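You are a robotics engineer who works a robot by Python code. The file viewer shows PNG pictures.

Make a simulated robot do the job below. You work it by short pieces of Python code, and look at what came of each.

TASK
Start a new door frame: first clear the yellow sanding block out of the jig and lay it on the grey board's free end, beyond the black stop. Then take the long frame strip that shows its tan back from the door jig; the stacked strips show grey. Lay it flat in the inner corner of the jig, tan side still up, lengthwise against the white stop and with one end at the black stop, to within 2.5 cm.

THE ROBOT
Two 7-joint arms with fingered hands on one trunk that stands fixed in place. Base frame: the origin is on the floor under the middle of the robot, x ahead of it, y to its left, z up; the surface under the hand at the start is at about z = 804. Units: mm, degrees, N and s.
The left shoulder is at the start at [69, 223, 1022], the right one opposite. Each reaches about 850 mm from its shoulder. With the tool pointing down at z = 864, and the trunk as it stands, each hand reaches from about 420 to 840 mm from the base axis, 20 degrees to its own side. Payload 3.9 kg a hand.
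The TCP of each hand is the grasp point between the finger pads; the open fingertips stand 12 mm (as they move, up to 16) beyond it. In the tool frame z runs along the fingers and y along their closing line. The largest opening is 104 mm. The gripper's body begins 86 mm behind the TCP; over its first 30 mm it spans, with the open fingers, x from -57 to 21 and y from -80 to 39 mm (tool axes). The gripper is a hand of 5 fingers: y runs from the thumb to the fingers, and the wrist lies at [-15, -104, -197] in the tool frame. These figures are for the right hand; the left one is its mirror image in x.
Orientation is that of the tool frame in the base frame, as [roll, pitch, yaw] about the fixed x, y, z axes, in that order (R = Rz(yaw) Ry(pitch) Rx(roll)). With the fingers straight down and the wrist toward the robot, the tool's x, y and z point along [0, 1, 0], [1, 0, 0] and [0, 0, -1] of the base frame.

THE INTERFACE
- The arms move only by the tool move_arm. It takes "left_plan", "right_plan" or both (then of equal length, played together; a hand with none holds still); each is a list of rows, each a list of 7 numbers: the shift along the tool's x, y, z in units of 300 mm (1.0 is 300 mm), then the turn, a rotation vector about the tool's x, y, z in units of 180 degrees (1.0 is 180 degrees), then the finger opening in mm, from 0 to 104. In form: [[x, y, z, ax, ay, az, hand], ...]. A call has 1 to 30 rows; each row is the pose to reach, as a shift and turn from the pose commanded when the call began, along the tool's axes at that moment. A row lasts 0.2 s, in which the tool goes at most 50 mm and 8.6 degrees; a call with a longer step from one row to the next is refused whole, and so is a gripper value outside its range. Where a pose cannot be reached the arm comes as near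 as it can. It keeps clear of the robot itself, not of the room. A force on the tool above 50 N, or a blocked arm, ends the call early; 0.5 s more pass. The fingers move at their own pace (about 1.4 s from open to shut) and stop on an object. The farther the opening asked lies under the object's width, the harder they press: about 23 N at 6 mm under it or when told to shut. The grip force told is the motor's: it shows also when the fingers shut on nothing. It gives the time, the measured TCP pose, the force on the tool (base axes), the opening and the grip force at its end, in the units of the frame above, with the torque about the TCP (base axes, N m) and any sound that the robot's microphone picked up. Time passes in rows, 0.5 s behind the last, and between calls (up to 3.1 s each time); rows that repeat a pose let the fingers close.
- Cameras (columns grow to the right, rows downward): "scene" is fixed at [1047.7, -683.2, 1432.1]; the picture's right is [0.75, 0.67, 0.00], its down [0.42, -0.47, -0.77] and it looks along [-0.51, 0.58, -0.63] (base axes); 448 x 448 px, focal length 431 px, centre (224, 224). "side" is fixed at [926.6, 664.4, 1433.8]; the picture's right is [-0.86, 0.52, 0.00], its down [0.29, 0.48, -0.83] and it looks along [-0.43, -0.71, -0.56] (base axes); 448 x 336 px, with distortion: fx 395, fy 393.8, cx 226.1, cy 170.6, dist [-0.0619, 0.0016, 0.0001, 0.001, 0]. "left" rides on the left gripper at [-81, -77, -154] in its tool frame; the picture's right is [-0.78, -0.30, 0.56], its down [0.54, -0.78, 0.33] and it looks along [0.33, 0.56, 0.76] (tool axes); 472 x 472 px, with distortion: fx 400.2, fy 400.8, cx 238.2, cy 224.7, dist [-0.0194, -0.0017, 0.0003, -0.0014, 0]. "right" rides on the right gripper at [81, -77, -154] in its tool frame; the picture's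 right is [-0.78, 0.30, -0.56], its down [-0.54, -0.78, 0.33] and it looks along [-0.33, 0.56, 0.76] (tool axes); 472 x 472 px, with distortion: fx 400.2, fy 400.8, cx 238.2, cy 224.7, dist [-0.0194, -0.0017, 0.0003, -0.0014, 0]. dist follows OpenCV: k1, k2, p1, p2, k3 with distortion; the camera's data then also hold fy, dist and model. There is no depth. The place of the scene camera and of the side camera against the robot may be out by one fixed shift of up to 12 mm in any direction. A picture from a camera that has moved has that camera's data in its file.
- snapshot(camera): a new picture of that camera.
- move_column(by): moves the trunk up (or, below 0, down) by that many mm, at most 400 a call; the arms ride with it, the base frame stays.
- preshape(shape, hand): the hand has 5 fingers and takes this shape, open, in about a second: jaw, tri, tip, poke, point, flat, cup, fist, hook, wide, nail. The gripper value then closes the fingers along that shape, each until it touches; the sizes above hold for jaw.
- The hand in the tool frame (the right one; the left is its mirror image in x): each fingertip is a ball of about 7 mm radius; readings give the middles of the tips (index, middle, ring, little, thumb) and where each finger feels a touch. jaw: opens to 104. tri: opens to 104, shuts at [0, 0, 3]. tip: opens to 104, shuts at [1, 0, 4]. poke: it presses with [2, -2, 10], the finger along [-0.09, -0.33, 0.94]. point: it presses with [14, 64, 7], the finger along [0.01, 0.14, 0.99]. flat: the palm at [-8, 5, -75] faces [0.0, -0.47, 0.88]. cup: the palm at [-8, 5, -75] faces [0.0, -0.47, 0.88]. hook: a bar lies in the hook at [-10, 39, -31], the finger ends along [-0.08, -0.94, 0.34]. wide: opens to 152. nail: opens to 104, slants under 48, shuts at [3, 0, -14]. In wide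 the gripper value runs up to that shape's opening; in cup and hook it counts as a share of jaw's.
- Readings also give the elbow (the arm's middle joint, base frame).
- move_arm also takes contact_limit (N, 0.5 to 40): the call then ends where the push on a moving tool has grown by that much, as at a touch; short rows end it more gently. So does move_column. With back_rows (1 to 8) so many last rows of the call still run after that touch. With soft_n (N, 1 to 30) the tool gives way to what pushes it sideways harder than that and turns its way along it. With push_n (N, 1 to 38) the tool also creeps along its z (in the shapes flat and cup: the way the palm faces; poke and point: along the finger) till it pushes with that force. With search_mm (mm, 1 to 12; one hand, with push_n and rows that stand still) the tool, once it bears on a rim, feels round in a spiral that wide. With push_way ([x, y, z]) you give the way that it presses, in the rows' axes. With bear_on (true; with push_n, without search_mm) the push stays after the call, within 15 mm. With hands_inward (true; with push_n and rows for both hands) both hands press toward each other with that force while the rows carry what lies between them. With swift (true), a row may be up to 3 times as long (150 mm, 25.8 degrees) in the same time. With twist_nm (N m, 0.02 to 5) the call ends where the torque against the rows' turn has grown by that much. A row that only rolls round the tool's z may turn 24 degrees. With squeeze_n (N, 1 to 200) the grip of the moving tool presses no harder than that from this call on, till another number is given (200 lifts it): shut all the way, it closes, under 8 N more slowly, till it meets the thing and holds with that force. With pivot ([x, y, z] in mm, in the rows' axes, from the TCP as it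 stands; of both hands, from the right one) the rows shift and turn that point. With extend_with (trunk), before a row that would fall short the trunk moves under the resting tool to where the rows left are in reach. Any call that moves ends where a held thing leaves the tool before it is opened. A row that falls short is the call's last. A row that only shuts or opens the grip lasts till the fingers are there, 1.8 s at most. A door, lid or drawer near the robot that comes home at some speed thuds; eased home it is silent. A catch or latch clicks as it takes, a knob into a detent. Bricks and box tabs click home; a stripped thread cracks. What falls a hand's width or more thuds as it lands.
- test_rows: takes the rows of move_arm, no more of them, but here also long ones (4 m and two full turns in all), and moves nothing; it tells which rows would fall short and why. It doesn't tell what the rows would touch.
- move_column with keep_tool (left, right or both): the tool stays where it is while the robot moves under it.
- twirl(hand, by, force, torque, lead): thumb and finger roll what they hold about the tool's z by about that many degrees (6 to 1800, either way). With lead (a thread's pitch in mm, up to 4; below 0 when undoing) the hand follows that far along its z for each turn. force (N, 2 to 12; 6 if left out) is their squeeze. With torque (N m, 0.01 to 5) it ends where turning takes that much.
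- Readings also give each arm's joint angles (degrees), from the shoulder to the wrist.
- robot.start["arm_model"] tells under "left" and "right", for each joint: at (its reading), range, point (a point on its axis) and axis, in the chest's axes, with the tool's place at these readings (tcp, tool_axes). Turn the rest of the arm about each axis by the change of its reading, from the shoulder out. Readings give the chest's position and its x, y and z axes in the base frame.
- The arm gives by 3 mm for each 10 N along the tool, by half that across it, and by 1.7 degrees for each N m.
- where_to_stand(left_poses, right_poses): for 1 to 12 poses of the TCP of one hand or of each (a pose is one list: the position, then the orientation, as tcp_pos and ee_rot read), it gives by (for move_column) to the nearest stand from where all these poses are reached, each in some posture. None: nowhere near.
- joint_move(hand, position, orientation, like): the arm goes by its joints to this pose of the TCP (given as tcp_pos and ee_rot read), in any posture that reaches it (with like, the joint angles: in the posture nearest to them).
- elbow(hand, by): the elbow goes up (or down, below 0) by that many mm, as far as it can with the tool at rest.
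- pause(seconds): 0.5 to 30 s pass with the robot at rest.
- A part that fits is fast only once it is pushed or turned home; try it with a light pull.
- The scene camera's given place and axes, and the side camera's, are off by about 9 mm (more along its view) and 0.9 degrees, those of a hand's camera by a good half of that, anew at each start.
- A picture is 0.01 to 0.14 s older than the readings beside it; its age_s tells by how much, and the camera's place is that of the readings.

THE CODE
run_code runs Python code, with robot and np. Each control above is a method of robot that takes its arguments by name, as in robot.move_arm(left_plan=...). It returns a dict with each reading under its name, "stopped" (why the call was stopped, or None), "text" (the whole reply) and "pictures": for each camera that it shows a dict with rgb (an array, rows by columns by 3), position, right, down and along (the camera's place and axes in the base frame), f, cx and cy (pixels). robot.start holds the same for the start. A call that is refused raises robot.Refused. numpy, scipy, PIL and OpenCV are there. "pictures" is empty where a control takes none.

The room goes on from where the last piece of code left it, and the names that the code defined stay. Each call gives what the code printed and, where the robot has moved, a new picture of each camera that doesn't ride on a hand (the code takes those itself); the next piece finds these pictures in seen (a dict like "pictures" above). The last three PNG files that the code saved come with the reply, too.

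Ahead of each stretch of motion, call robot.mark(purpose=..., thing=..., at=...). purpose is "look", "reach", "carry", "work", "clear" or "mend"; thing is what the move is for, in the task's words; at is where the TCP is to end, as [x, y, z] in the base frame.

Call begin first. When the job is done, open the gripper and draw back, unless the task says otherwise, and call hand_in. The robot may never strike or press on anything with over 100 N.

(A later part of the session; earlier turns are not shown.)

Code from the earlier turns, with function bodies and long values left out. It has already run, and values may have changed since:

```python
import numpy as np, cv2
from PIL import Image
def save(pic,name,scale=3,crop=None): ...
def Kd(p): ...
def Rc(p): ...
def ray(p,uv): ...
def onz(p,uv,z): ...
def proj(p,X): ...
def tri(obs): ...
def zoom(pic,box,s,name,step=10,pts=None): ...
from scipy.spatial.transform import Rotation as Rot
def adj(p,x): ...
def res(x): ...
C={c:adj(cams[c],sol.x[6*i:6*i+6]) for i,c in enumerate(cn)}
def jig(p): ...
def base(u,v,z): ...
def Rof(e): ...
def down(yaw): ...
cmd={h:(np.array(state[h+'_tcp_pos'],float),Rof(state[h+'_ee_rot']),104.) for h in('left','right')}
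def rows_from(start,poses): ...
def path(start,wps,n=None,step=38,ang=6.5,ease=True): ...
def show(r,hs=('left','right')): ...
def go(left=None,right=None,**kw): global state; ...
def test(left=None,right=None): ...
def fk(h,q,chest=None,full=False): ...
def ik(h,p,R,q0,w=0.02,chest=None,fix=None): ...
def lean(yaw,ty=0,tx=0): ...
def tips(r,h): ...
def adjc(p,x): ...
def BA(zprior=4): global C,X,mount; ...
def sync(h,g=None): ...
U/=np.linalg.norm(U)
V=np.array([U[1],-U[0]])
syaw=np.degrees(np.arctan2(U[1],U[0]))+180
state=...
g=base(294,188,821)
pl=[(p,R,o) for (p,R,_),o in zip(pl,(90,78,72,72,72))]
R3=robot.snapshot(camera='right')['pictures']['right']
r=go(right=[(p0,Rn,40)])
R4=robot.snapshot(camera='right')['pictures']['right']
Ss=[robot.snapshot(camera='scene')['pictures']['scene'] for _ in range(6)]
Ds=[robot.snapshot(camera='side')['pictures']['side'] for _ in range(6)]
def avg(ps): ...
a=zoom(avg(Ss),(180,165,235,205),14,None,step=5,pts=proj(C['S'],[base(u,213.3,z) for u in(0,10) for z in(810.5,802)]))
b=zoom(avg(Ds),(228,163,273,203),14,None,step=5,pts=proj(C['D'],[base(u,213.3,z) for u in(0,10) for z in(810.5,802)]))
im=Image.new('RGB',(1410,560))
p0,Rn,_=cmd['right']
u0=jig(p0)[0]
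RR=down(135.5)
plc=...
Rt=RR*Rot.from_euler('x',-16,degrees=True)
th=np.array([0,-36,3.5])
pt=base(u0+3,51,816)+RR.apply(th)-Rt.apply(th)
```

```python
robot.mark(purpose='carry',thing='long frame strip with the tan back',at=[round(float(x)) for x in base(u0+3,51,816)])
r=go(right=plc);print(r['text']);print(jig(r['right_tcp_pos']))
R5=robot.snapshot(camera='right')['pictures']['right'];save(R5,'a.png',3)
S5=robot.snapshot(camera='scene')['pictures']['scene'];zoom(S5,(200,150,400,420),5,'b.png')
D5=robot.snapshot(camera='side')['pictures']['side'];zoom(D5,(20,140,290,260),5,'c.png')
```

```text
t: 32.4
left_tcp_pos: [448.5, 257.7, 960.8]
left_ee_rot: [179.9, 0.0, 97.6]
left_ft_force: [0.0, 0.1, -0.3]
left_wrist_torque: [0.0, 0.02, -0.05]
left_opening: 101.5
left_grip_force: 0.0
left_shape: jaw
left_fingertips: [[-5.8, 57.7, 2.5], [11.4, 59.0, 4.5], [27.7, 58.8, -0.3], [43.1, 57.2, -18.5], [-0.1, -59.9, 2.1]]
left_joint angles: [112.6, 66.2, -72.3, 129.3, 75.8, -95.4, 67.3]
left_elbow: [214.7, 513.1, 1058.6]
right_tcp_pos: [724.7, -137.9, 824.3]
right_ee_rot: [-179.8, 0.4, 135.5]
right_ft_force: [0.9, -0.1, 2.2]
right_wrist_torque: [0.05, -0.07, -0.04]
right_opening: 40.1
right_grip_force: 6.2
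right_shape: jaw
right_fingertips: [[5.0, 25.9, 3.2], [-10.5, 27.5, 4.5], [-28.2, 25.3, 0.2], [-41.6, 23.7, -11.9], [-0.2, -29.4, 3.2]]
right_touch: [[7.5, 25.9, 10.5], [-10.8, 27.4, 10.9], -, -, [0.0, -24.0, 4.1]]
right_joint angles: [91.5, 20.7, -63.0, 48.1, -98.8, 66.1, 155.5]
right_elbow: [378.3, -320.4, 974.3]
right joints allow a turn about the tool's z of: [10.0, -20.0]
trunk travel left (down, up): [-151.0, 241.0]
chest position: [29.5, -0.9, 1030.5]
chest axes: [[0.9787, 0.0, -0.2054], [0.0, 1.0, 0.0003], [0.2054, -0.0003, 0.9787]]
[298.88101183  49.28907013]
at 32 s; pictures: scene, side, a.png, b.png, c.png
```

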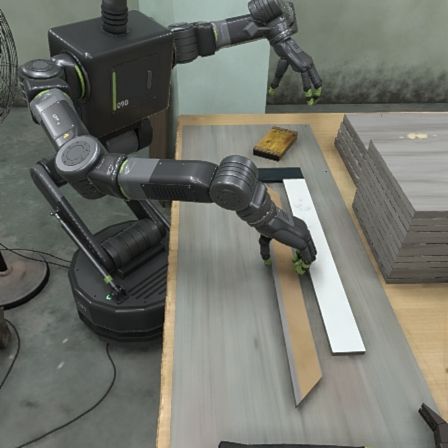

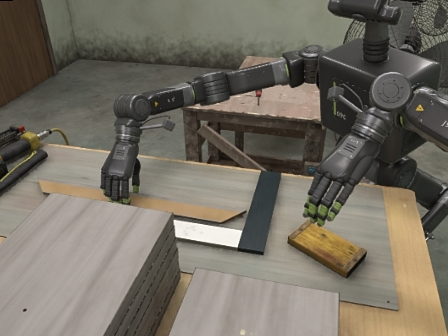

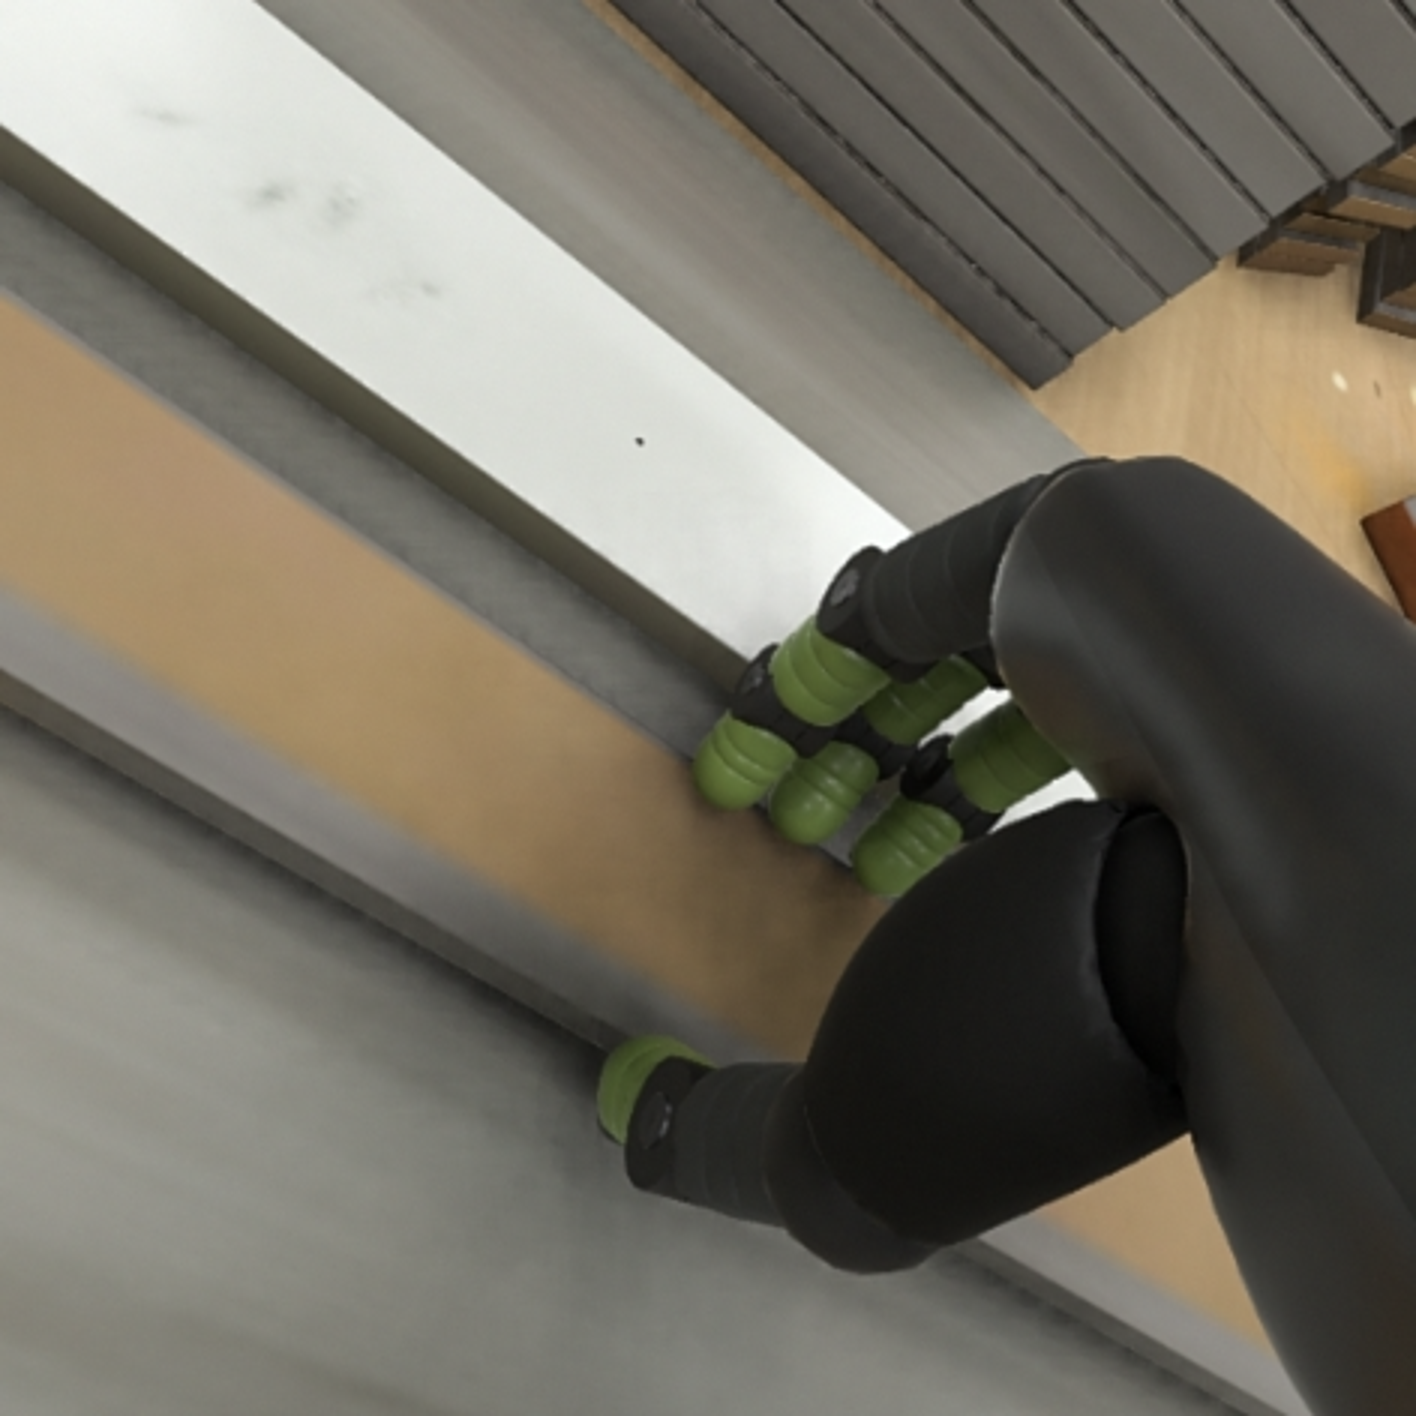

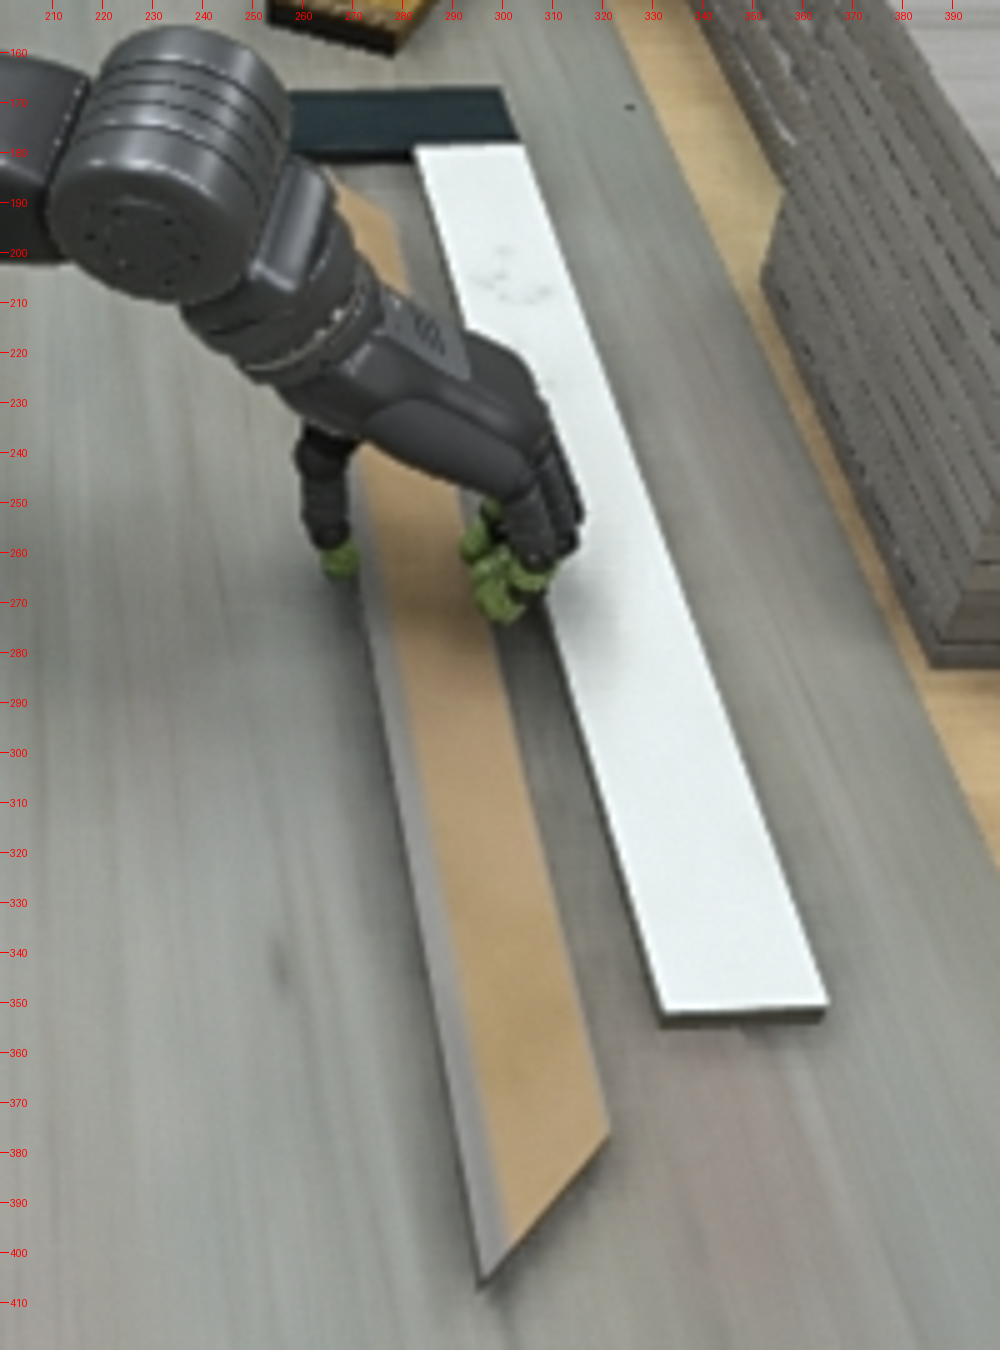

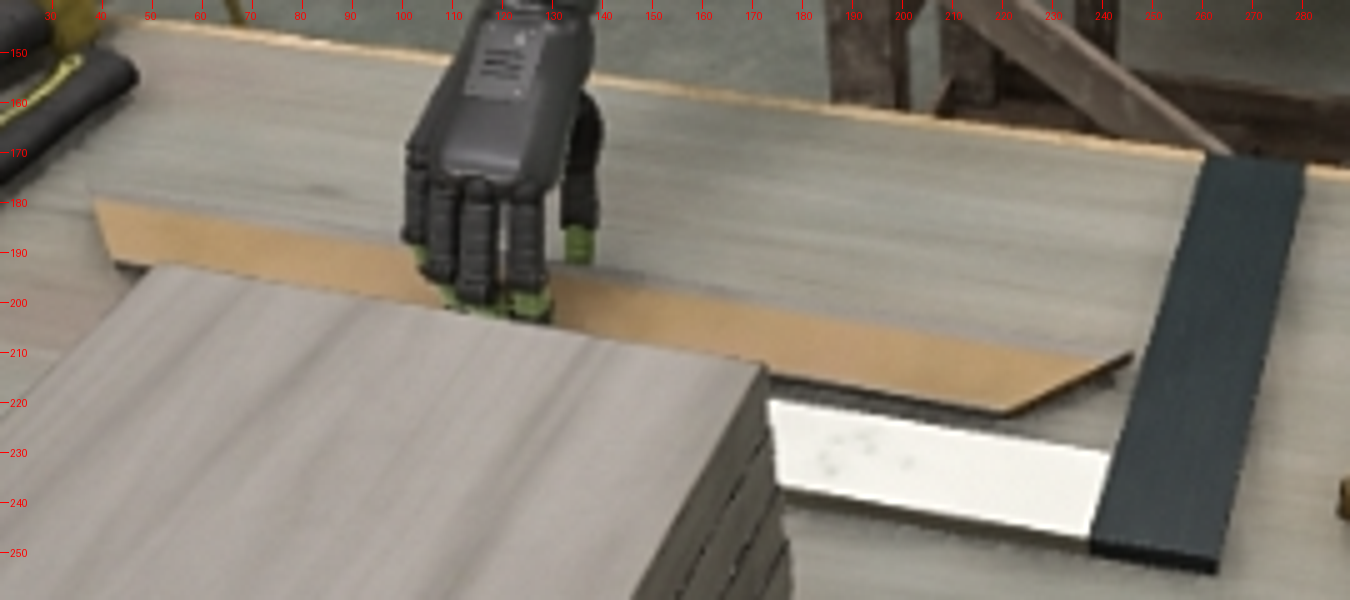

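```python
print([jig(onz(C['S'],uv,810.5)).round(1) for uv in((321.5,376),(278,193))], jig(onz(C['D'],(245.7,210.3),818.5)).round(1))
sync('right',40);p0,Rn,_=cmd['right']
U3=np.r_[U,0];V3=np.r_[V,0]
RR=down(135.4)
fin=np.array([0,27,4.]);F=p0+Rn.apply(fin)
def tl(a):return RR*Rot.from_euler('x',a,degrees=True)
pl=[]
for k,a in enumerate((-2.5,-5.5,-8.3)):
    pl.append((F-U3*1.3*(k+1)+[0,0,0.2*(k+1)]-tl(a).apply(fin),tl(a),40))
T=pl[-1][0]+pl[-1][1].apply([0,-29.4,3.2]);print('thumb',T,jig(T))
T[2]=813
for a,o,ty,dv in((-10.5,46,-31.7,1),(-13,52,-34.2,2),(-15,56,-36,2)):
    pl.append((T+V3*dv-tl(a).apply([0,ty,3.4]),tl(a),o))
for p,R,o in pl:print(p.round(1),jig(p).round(1))
robot.mark(purpose='carry',thing='long frame strip with the tan back',at=[round(float(x)) for x in pl[-1][0]])
r=go(right=pl);print(r['text']);print(tips(r,'right').round(1),[jig(t).round(1) for t in tips(r,'right')])
R6=robot.snapshot(camera='right')['pictures']['right'];save(R6,'a.png',2)
S6=robot.snapshot(camera='scene')['pictures']['scene'];zoom(S6,(200,150,400,420),5,'b.png')
D6=robot.snapshot(camera='side')['pictures']['side'];zoom(D6,(20,140,290,260),5,'c.png')
```

```text
[array([547.3,  26.6]), array([54.7, 19.8])] [ 3.8 65.6]
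thumb [ 701.59351956 -155.75066939  813.45580745] [294.99537035  78.22793027]
[ 723.6 -137.1  823.2] [297.6  49.5]
[ 722.6 -136.3  822. ] [296.3  49.6]
[ 721.7 -135.4  820.9] [295.   49.6]
[ 722.3 -134.7  822.1] [295.   48.7]
[ 723. -134.  824.] [295.   47.7]
[ 724.  -133.   825.6] [295.   46.3]
t: 34.2
left_tcp_pos: [449.9, 257.6, 960.1]
left_ee_rot: [179.9, 0.0, 97.6]
left_ft_force: [0.8, 0.4, 0.0]
left_wrist_torque: [0.01, 0.01, 0.01]
left_opening: 101.5
left_grip_force: 0.1
left_shape: jaw
left_fingertips: [[-5.8, 57.7, 2.5], [11.4, 59.0, 4.5], [27.7, 58.8, -0.3], [43.1, 57.2, -18.5], [-0.1, -59.9, 2.1]]
left_joint angles: [112.6, 66.3, -72.3, 129.3, 75.8, -95.5, 67.3]
left_elbow: [214.1, 512.6, 1055.8]
right_tcp_pos: [724.1, -135.1, 825.4]
right_ee_rot: [165.2, 0.1, 135.4]
right_ft_force: [1.8, -0.1, 4.6]
right_wrist_torque: [-0.13, 0.09, 0.03]
right_opening: 54.9
right_grip_force: 0.0
right_shape: jaw
right_fingertips: [[6.6, 35.2, 3.9], [-11.2, 34.3, 4.0], [-27.6, 34.3, 0.0], [-42.9, 36.9, -12.2], [-1.2, -37.9, 2.9]]
right_touch: [-, -, -, -, [3.2, -39.5, 11.0]]
right_joint angles: [83.1, 28.8, -57.4, 62.2, -97.0, 53.1, 156.1]
right_elbow: [354.5, -364.8, 940.8]
right joints allow a turn about the tool's z of: [10.0, -40.0]
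trunk travel left (down, up): [-151.0, 241.0]
chest position: [30.0, 0.3, 1029.4]
chest axes: [[0.9786, 0.0002, -0.2056], [-0.0002, 1.0, 0.0002], [0.2056, -0.0002, 0.9786]]
[[ 744.  -105.5  830.6]
 [ 756.1 -118.6  830.3]
 [ 767.  -130.9  834.2]
 [ 777.5 -142.   846.7]
 [ 699.8 -161.5  812.9]] [array([289.8,  12.7]), array([307.6,  13.5]), array([324. ,  14.5]), array([339.3,  15.1]), array([297.7,  83.6])]
at 34 s; pictures: scene, side, a.png, b.png, c.png
```

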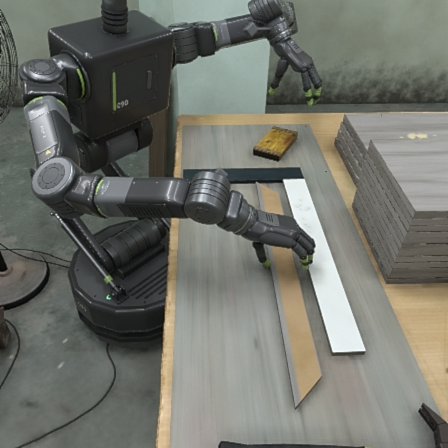

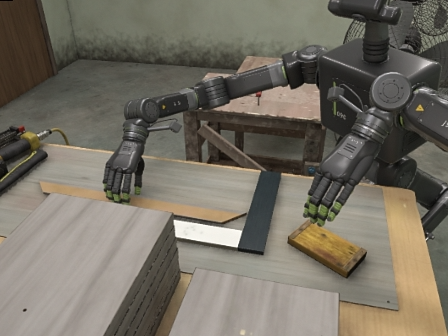

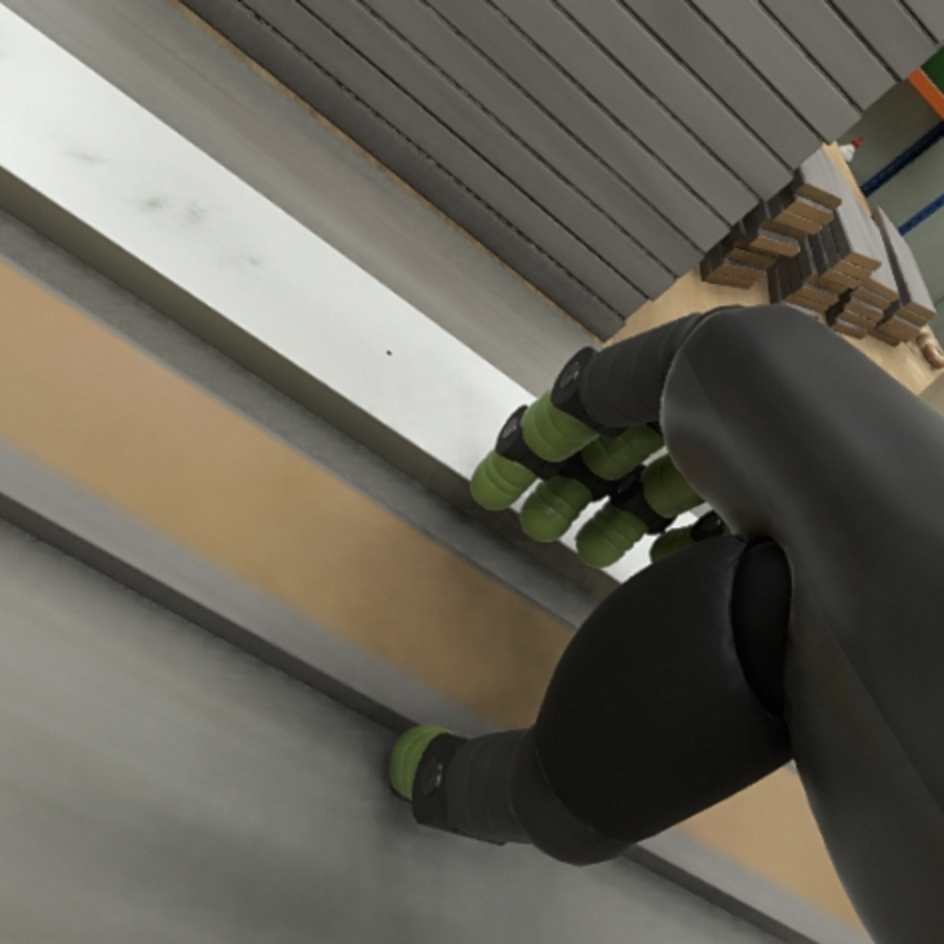

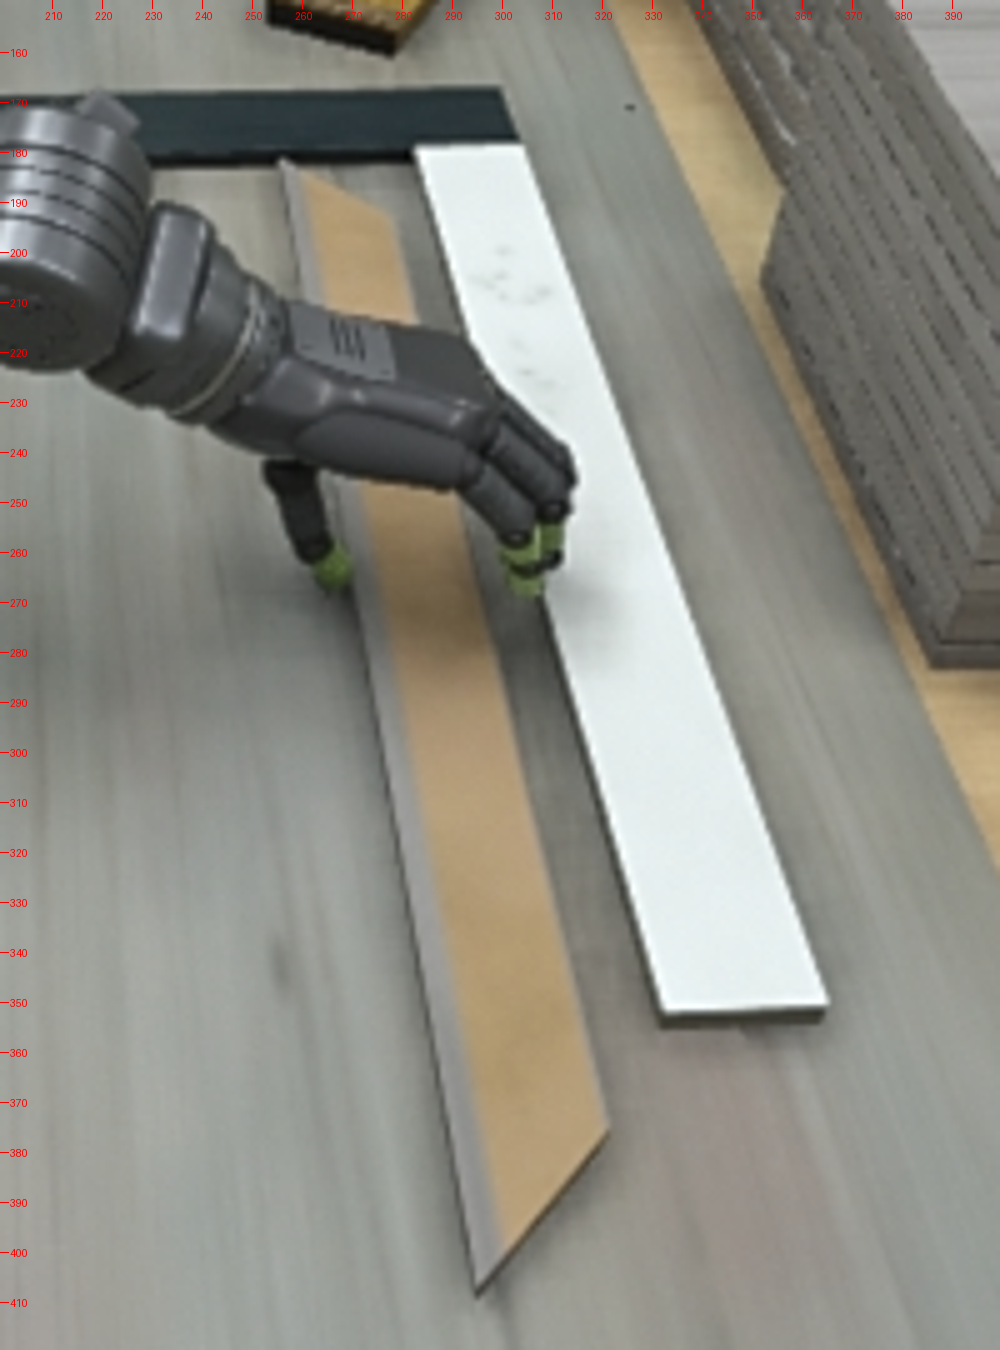

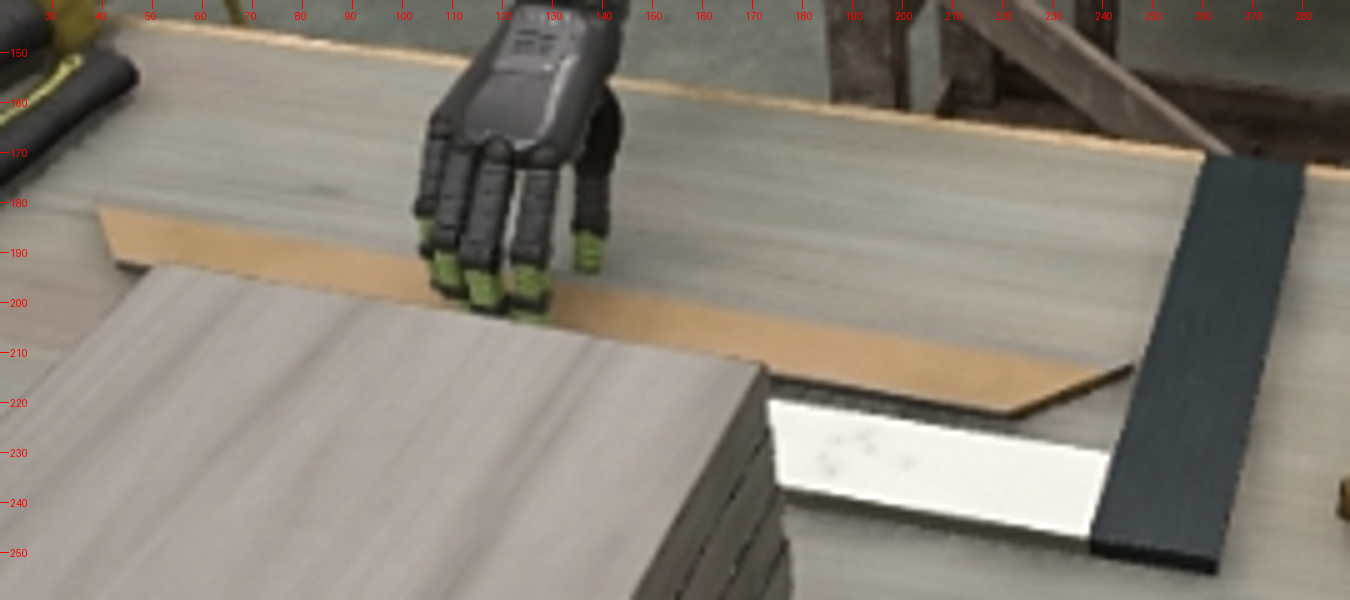

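```python
sync('right',56);p0,Rn,_=cmd['right']
pl=[(p0-V3*1.5+[0,0,2.0],Rn,56)]+[(p0-V3*d-U3*4.5*d/28+[0,0,2.0],Rn,56) for d in(6,11,16,20,23,25.5,27.5,29.5)]
robot.mark(purpose='work',thing='long frame strip with the tan back',at=[round(float(x)) for x in pl[-2][0]])
r=go(right=pl,contact_limit=6);print(r['text']);print(tips(r,'right').round(1),[jig(t).round(1) for t in tips(r,'right')])
R7=robot.snapshot(camera='right')['pictures']['right'];save(R7,'a.png',2)
S7=robot.snapshot(camera='scene')['pictures']['scene'];zoom(S7,(200,150,400,420),5,'b.png')
D7=robot.snapshot(camera='side')['pictures']['side'];zoom(D7,(20,140,290,260),5,'c.png')
```

```text
t: 37.1
left_tcp_pos: [447.7, 257.5, 958.9]
left_ee_rot: [179.9, -0.1, 97.6]
left_ft_force: [0.5, 0.7, 0.2]
left_wrist_torque: [0.0, 0.0, -0.02]
left_opening: 101.5
left_grip_force: 0.0
left_shape: jaw
left_fingertips: [[-5.8, 57.7, 2.5], [11.4, 59.0, 4.5], [27.7, 58.8, -0.3], [43.1, 57.2, -18.5], [-0.1, -59.9, 2.1]]
left_joint angles: [112.6, 66.3, -72.3, 129.3, 75.8, -95.5, 67.2]
left_elbow: [214.1, 512.6, 1055.8]
right_tcp_pos: [739.2, -112.7, 826.3]
right_ee_rot: [165.7, 0.0, 135.1]
right_ft_force: [-4.5, -4.1, 1.7]
right_wrist_torque: [-0.11, 0.1, 0.0]
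right_opening: 60.1
right_grip_force: 0.1
right_shape: jaw
right_fingertips: [[6.6, 35.2, 3.9], [-11.2, 34.3, 4.0], [-27.6, 34.3, 0.0], [-42.9, 36.9, -12.2], [0.9, -39.1, 3.0]]
right_touch: [-, -, -, -, [0.4, -35.9, 5.5]]
right_joint angles: [85.2, 23.6, -58.2, 55.5, -97.6, 53.0, 155.1]
right_elbow: [367.5, -337.9, 942.5]
right joints allow a turn about the tool's z of: [10.0, -30.0]
trunk travel left (down, up): [-150.0, 241.0]
chest position: [29.4, -1.1, 1030.6]
chest axes: [[0.9788, 0.0001, -0.205], [0.0001, 1.0, 0.0008], [0.205, -0.0008, 0.9788]]
stopped in row 9 (right hand): the force on the tool changed by as much as was asked; the commanded pose now lies on the row's line, as far along as the tool got
[[ 759.3  -83.2  831.2]
 [ 771.3  -96.4  830.9]
 [ 782.2 -108.6  834.8]
 [ 792.7 -119.8  847.2]
 [ 712.3 -138.4  813.7]] [array([285. , -13.9]), array([302.8, -13. ]), array([319.2, -12. ]), array([334.5, -11.4]), array([290.4,  58.3])]
at 37 s; pictures: scene, side, a.png, b.png, c.png
```

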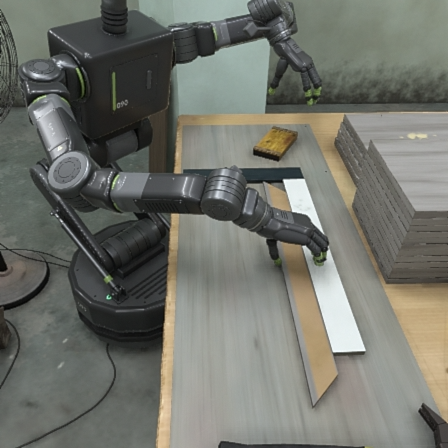

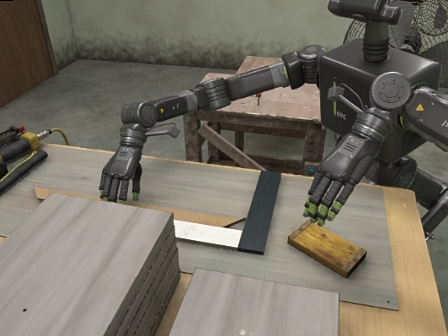

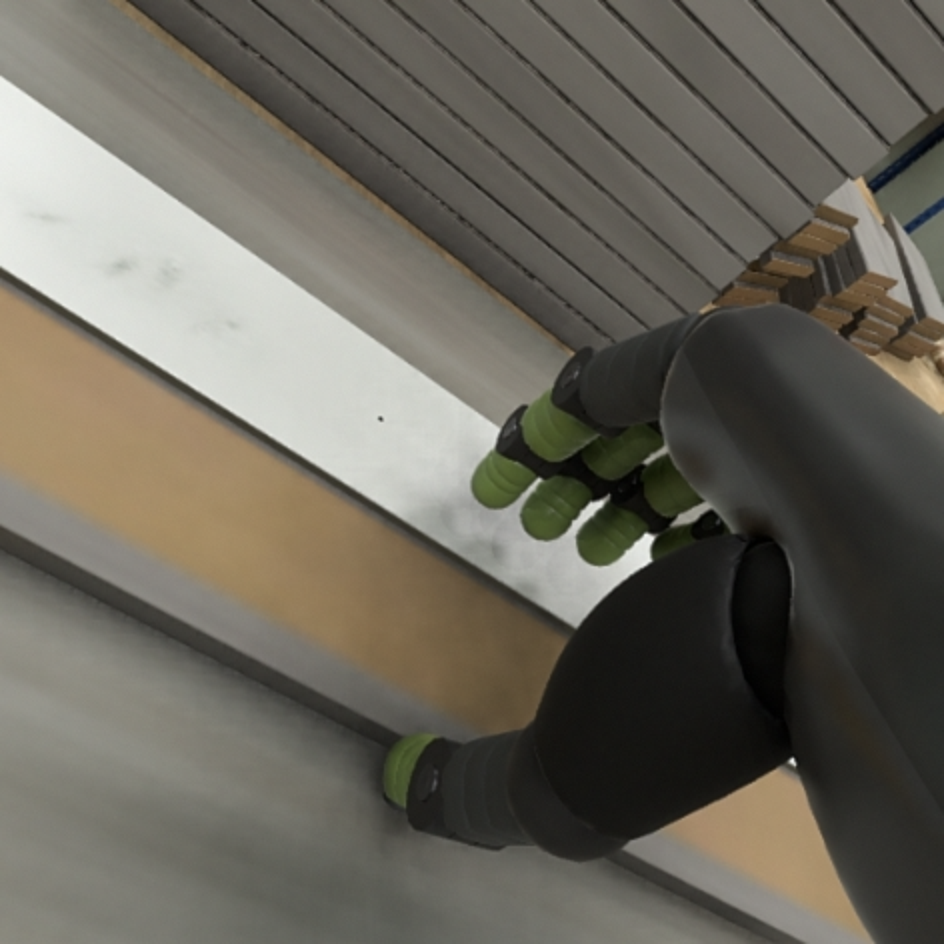

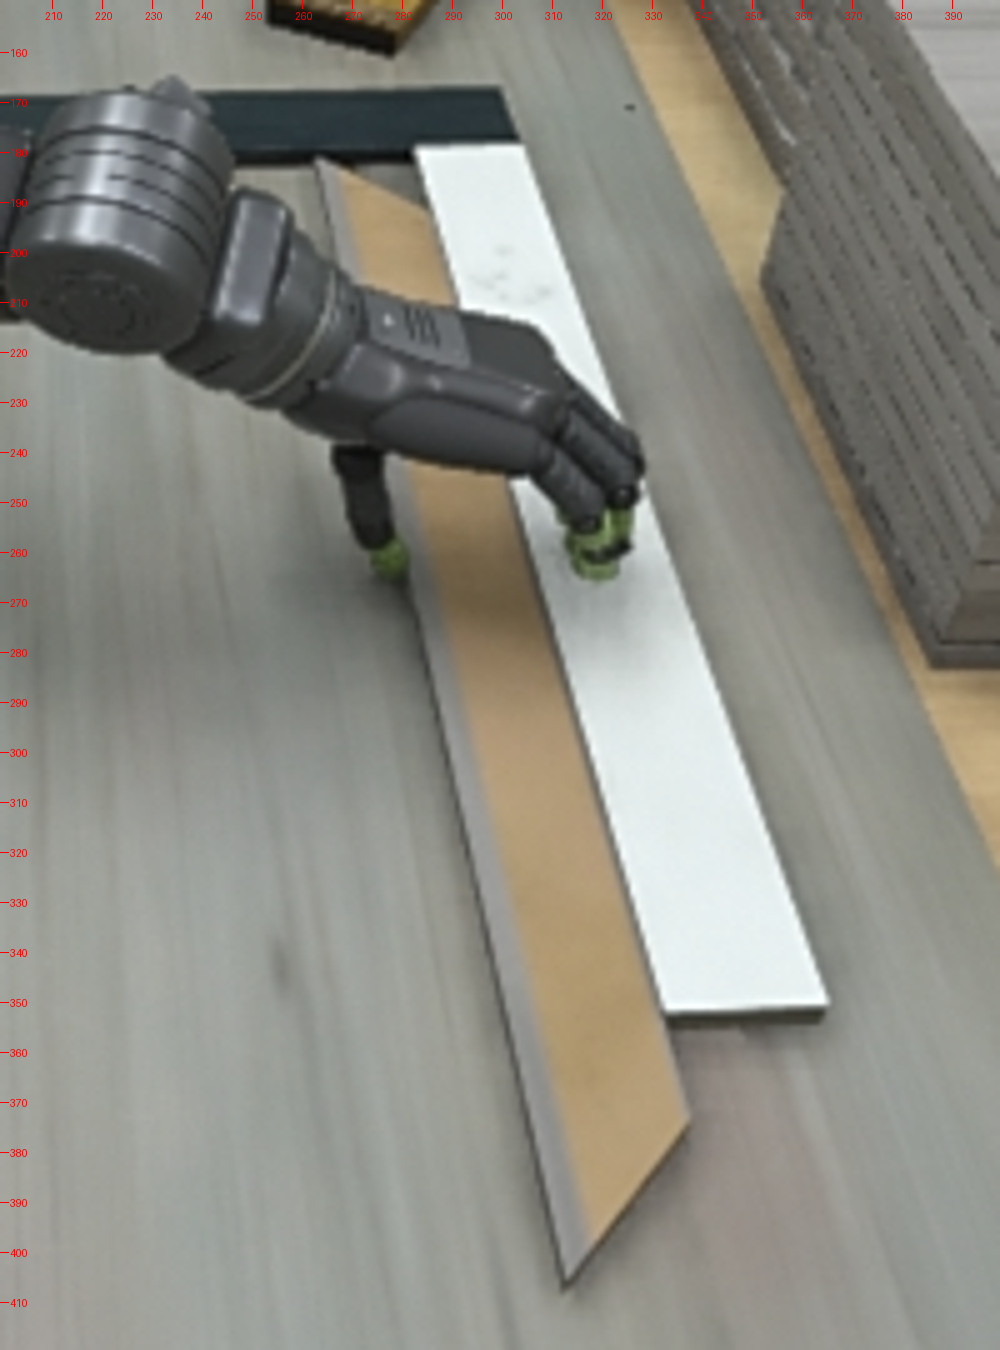

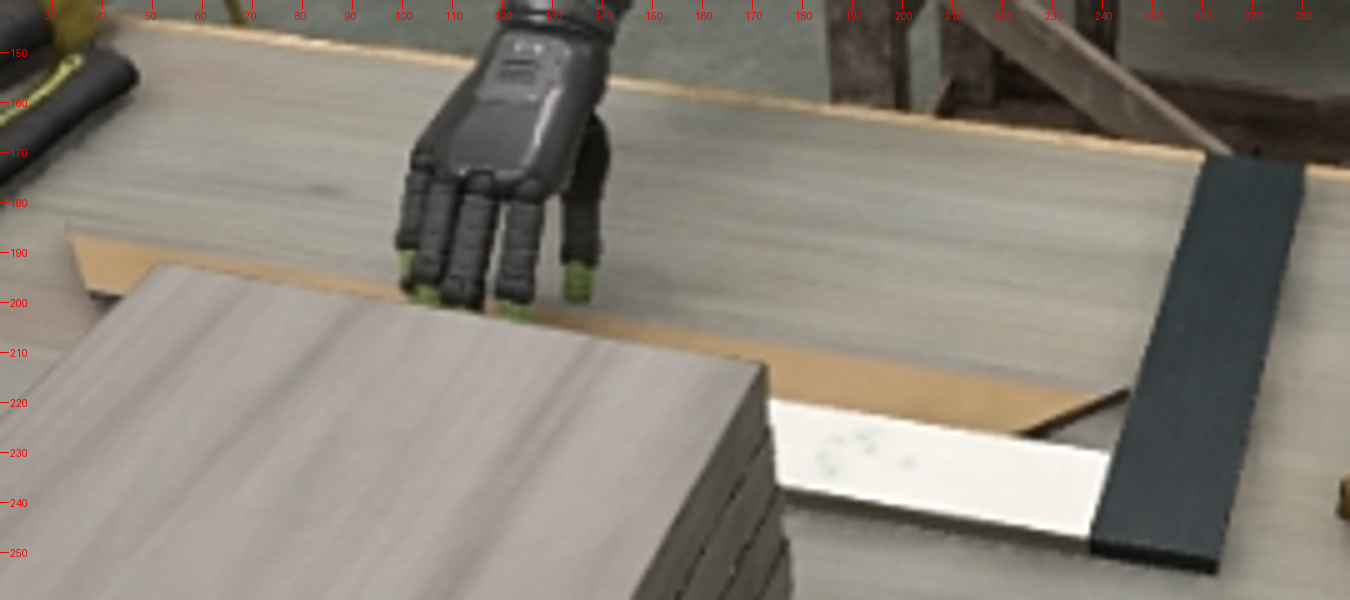

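```python
sync('right',56);p0,Rn,_=cmd['right']
end=p0+V3*95+U3*10+[0,0,135]
Re=down(130)*Rot.from_euler('x',-12,degrees=True)
pl=[(p0+V3*5+[0,0,2],Rn,56),(p0+V3*11+[0,0,14],Rn,66)]+path((p0+V3*11+[0,0,14],Rn,80),[(p0+V3*30+[0,0,65],Rn,104),(end,Re,104)],step=34)
t=robot.test_rows(right_plan=rows_from(cmd['right'],pl))['text'];print(t)
if t.startswith('every row'):
    robot.mark(purpose='clear',thing='long frame strip with the tan back',at=[round(float(x)) for x in end])
    r=go(right=pl);print(r['text'])
    S8=robot.snapshot(camera='scene')['pictures']['scene'];save(S8,'a.png',3)
    D8=robot.snapshot(camera='side')['pictures']['side'];save(D8,'b.png',3)
    R8=robot.snapshot(camera='right')['pictures']['right'];save(R8,'c.png',2)
```

```text
every row is in reach
right fingertips at the last pose, as now bent (base frame): [[702.0, -160.0, 963.0], [713.0, -173.0, 963.0], [723.0, -187.0, 967.0], [733.0, -199.0, 979.0], [651.0, -212.0, 947.0]]
t: 39.2
left_tcp_pos: [448.6, 258.0, 959.0]
left_ee_rot: [179.9, -0.1, 97.6]
left_ft_force: [0.3, 0.4, -0.2]
left_wrist_torque: [0.05, 0.02, -0.03]
left_opening: 101.5
left_grip_force: 0.1
left_shape: jaw
left_fingertips: [[-5.8, 57.7, 2.5], [11.4, 59.0, 4.5], [27.7, 58.8, -0.3], [43.1, 57.2, -18.5], [-0.1, -59.9, 2.1]]
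left_joint angles: [112.6, 66.3, -72.3, 129.3, 75.8, -95.5, 67.3]
left_elbow: [214.1, 512.6, 1055.8]
right_tcp_pos: [677.3, -187.5, 959.5]
right_ee_rot: [167.4, -0.3, 130.1]
right_ft_force: [-0.5, -0.4, 0.3]
right_wrist_torque: [0.01, 0.01, 0.01]
right_opening: 101.6
right_grip_force: 0.0
right_shape: jaw
right_fingertips: [[5.6, 58.5, 2.8], [-10.6, 59.3, 3.7], [-27.4, 59.6, 1.2], [-42.8, 56.7, -18.3], [0.4, -60.4, 2.2]]
right_joint angles: [94.2, 38.7, -55.5, 74.9, -96.9, 67.7, 171.1]
right_elbow: [335.7, -411.7, 998.8]
right joints allow a turn about the tool's z of: [0.0, -60.0]
trunk travel left (down, up): [-150.0, 241.0]
chest position: [30.2, -1.1, 1029.2]
chest axes: [[0.9786, 0.0002, -0.2057], [0.0, 1.0, 0.0006], [0.2057, -0.0006, 0.9786]]
at 39 s; pictures: scene, side, a.png, b.png, c.png
```

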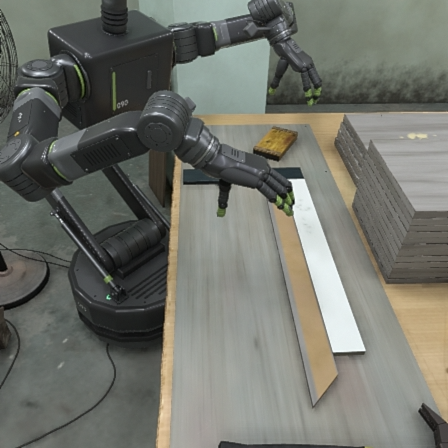

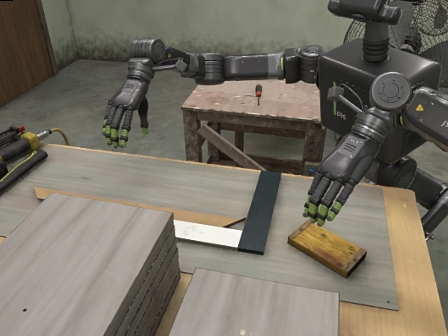

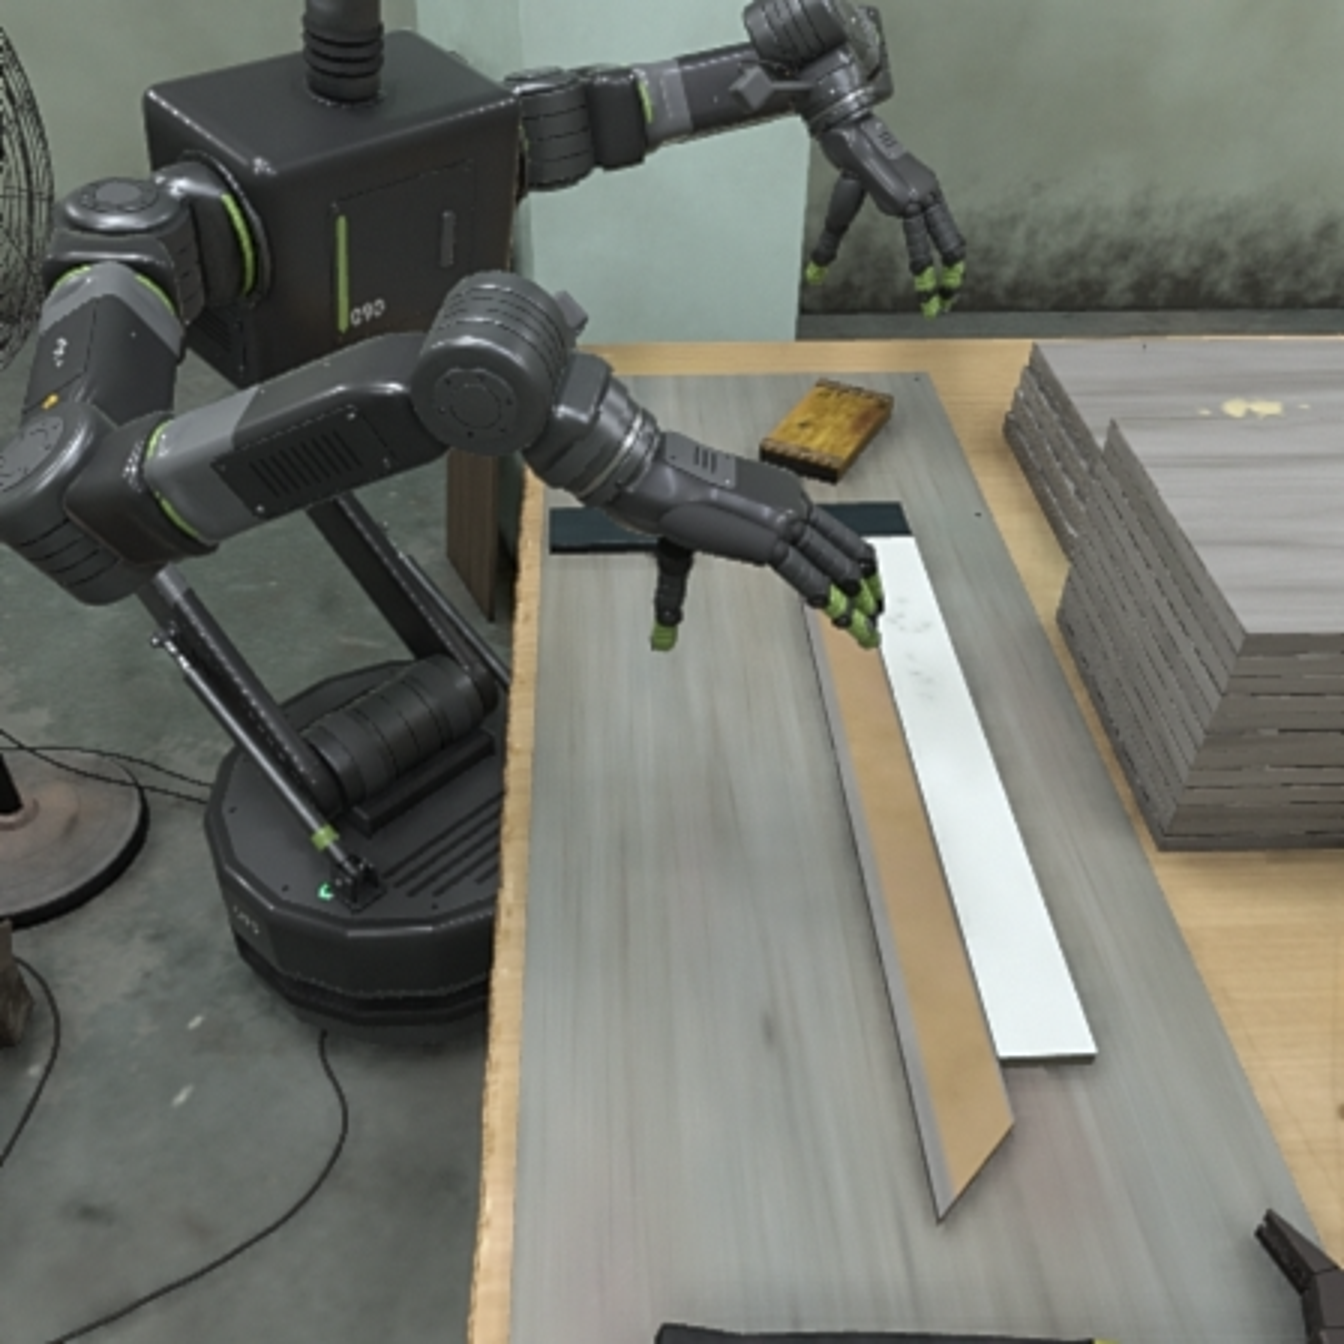

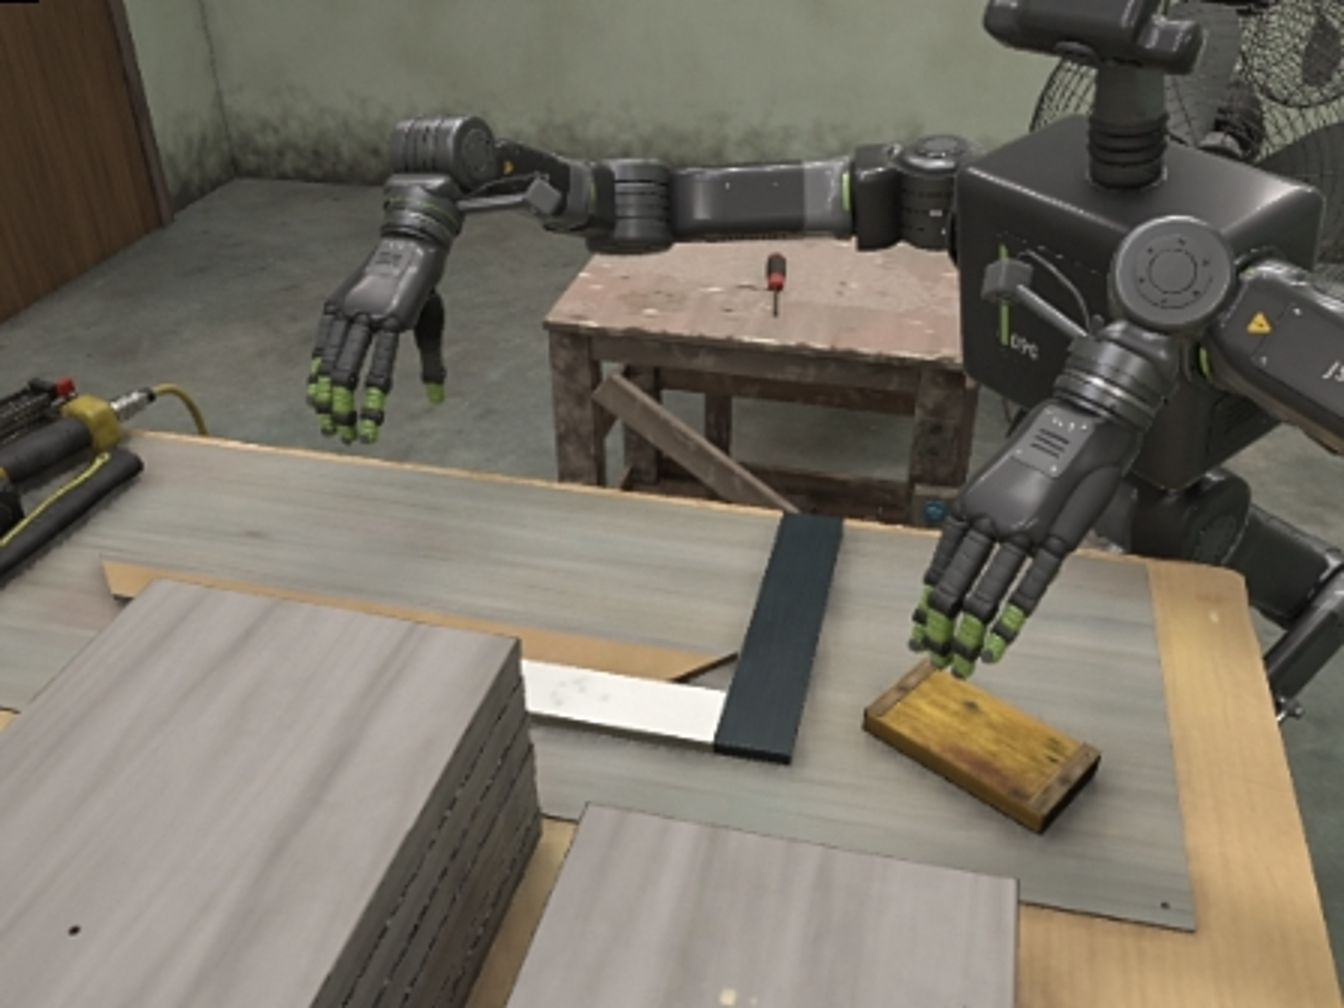

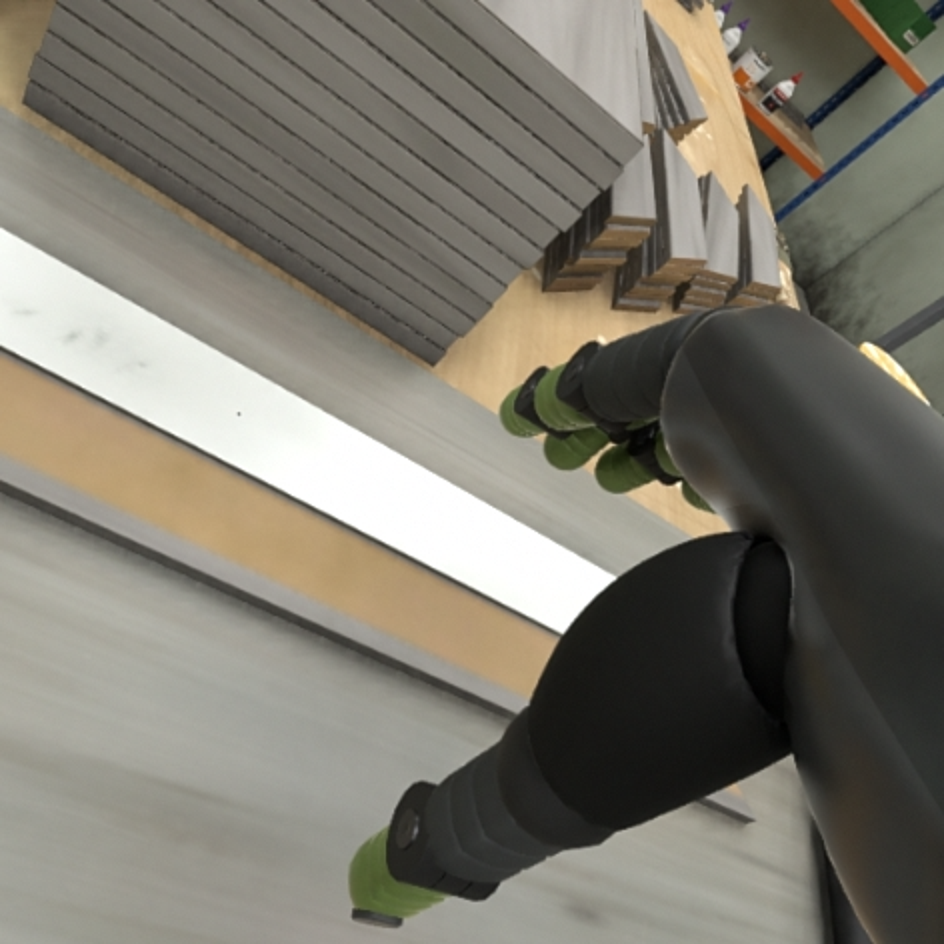

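```python
print('tip at black stop (side)',jig(onz(C['D'],(245.3,217.3),810.5)).round(1))
print('far short corner',jig(onz(C['S'],(337.5,373.5),810.5)).round(1),'far tip',jig(onz(C['S'],(313,406),810.5)).round(1))
print('block corners',[jig(onz(C['S'],(u/3,v/3),824)).round() for u,v in((760,448),(838,467),(893,396),(820,379))])
a=zoom(D8,(205,200,265,245),12,None,step=5);b=zoom(S8,(295,335,355,415),8,None)
im=Image.new('RGB',(1210,640));im.paste(a,(0,0));im.paste(b,(730,0));im.save('a.png')
```

```text
tip at black stop (side) [ 1.4 49.2]
far short corner [5.443e+02 3.000e-01] far tip [595.1  50.6]
block corners [array([-135.,   60.]), array([-98.,  -6.]), array([-230.,  -81.]), array([-269.,  -15.])]
at 39 s; pictures: a.png
```

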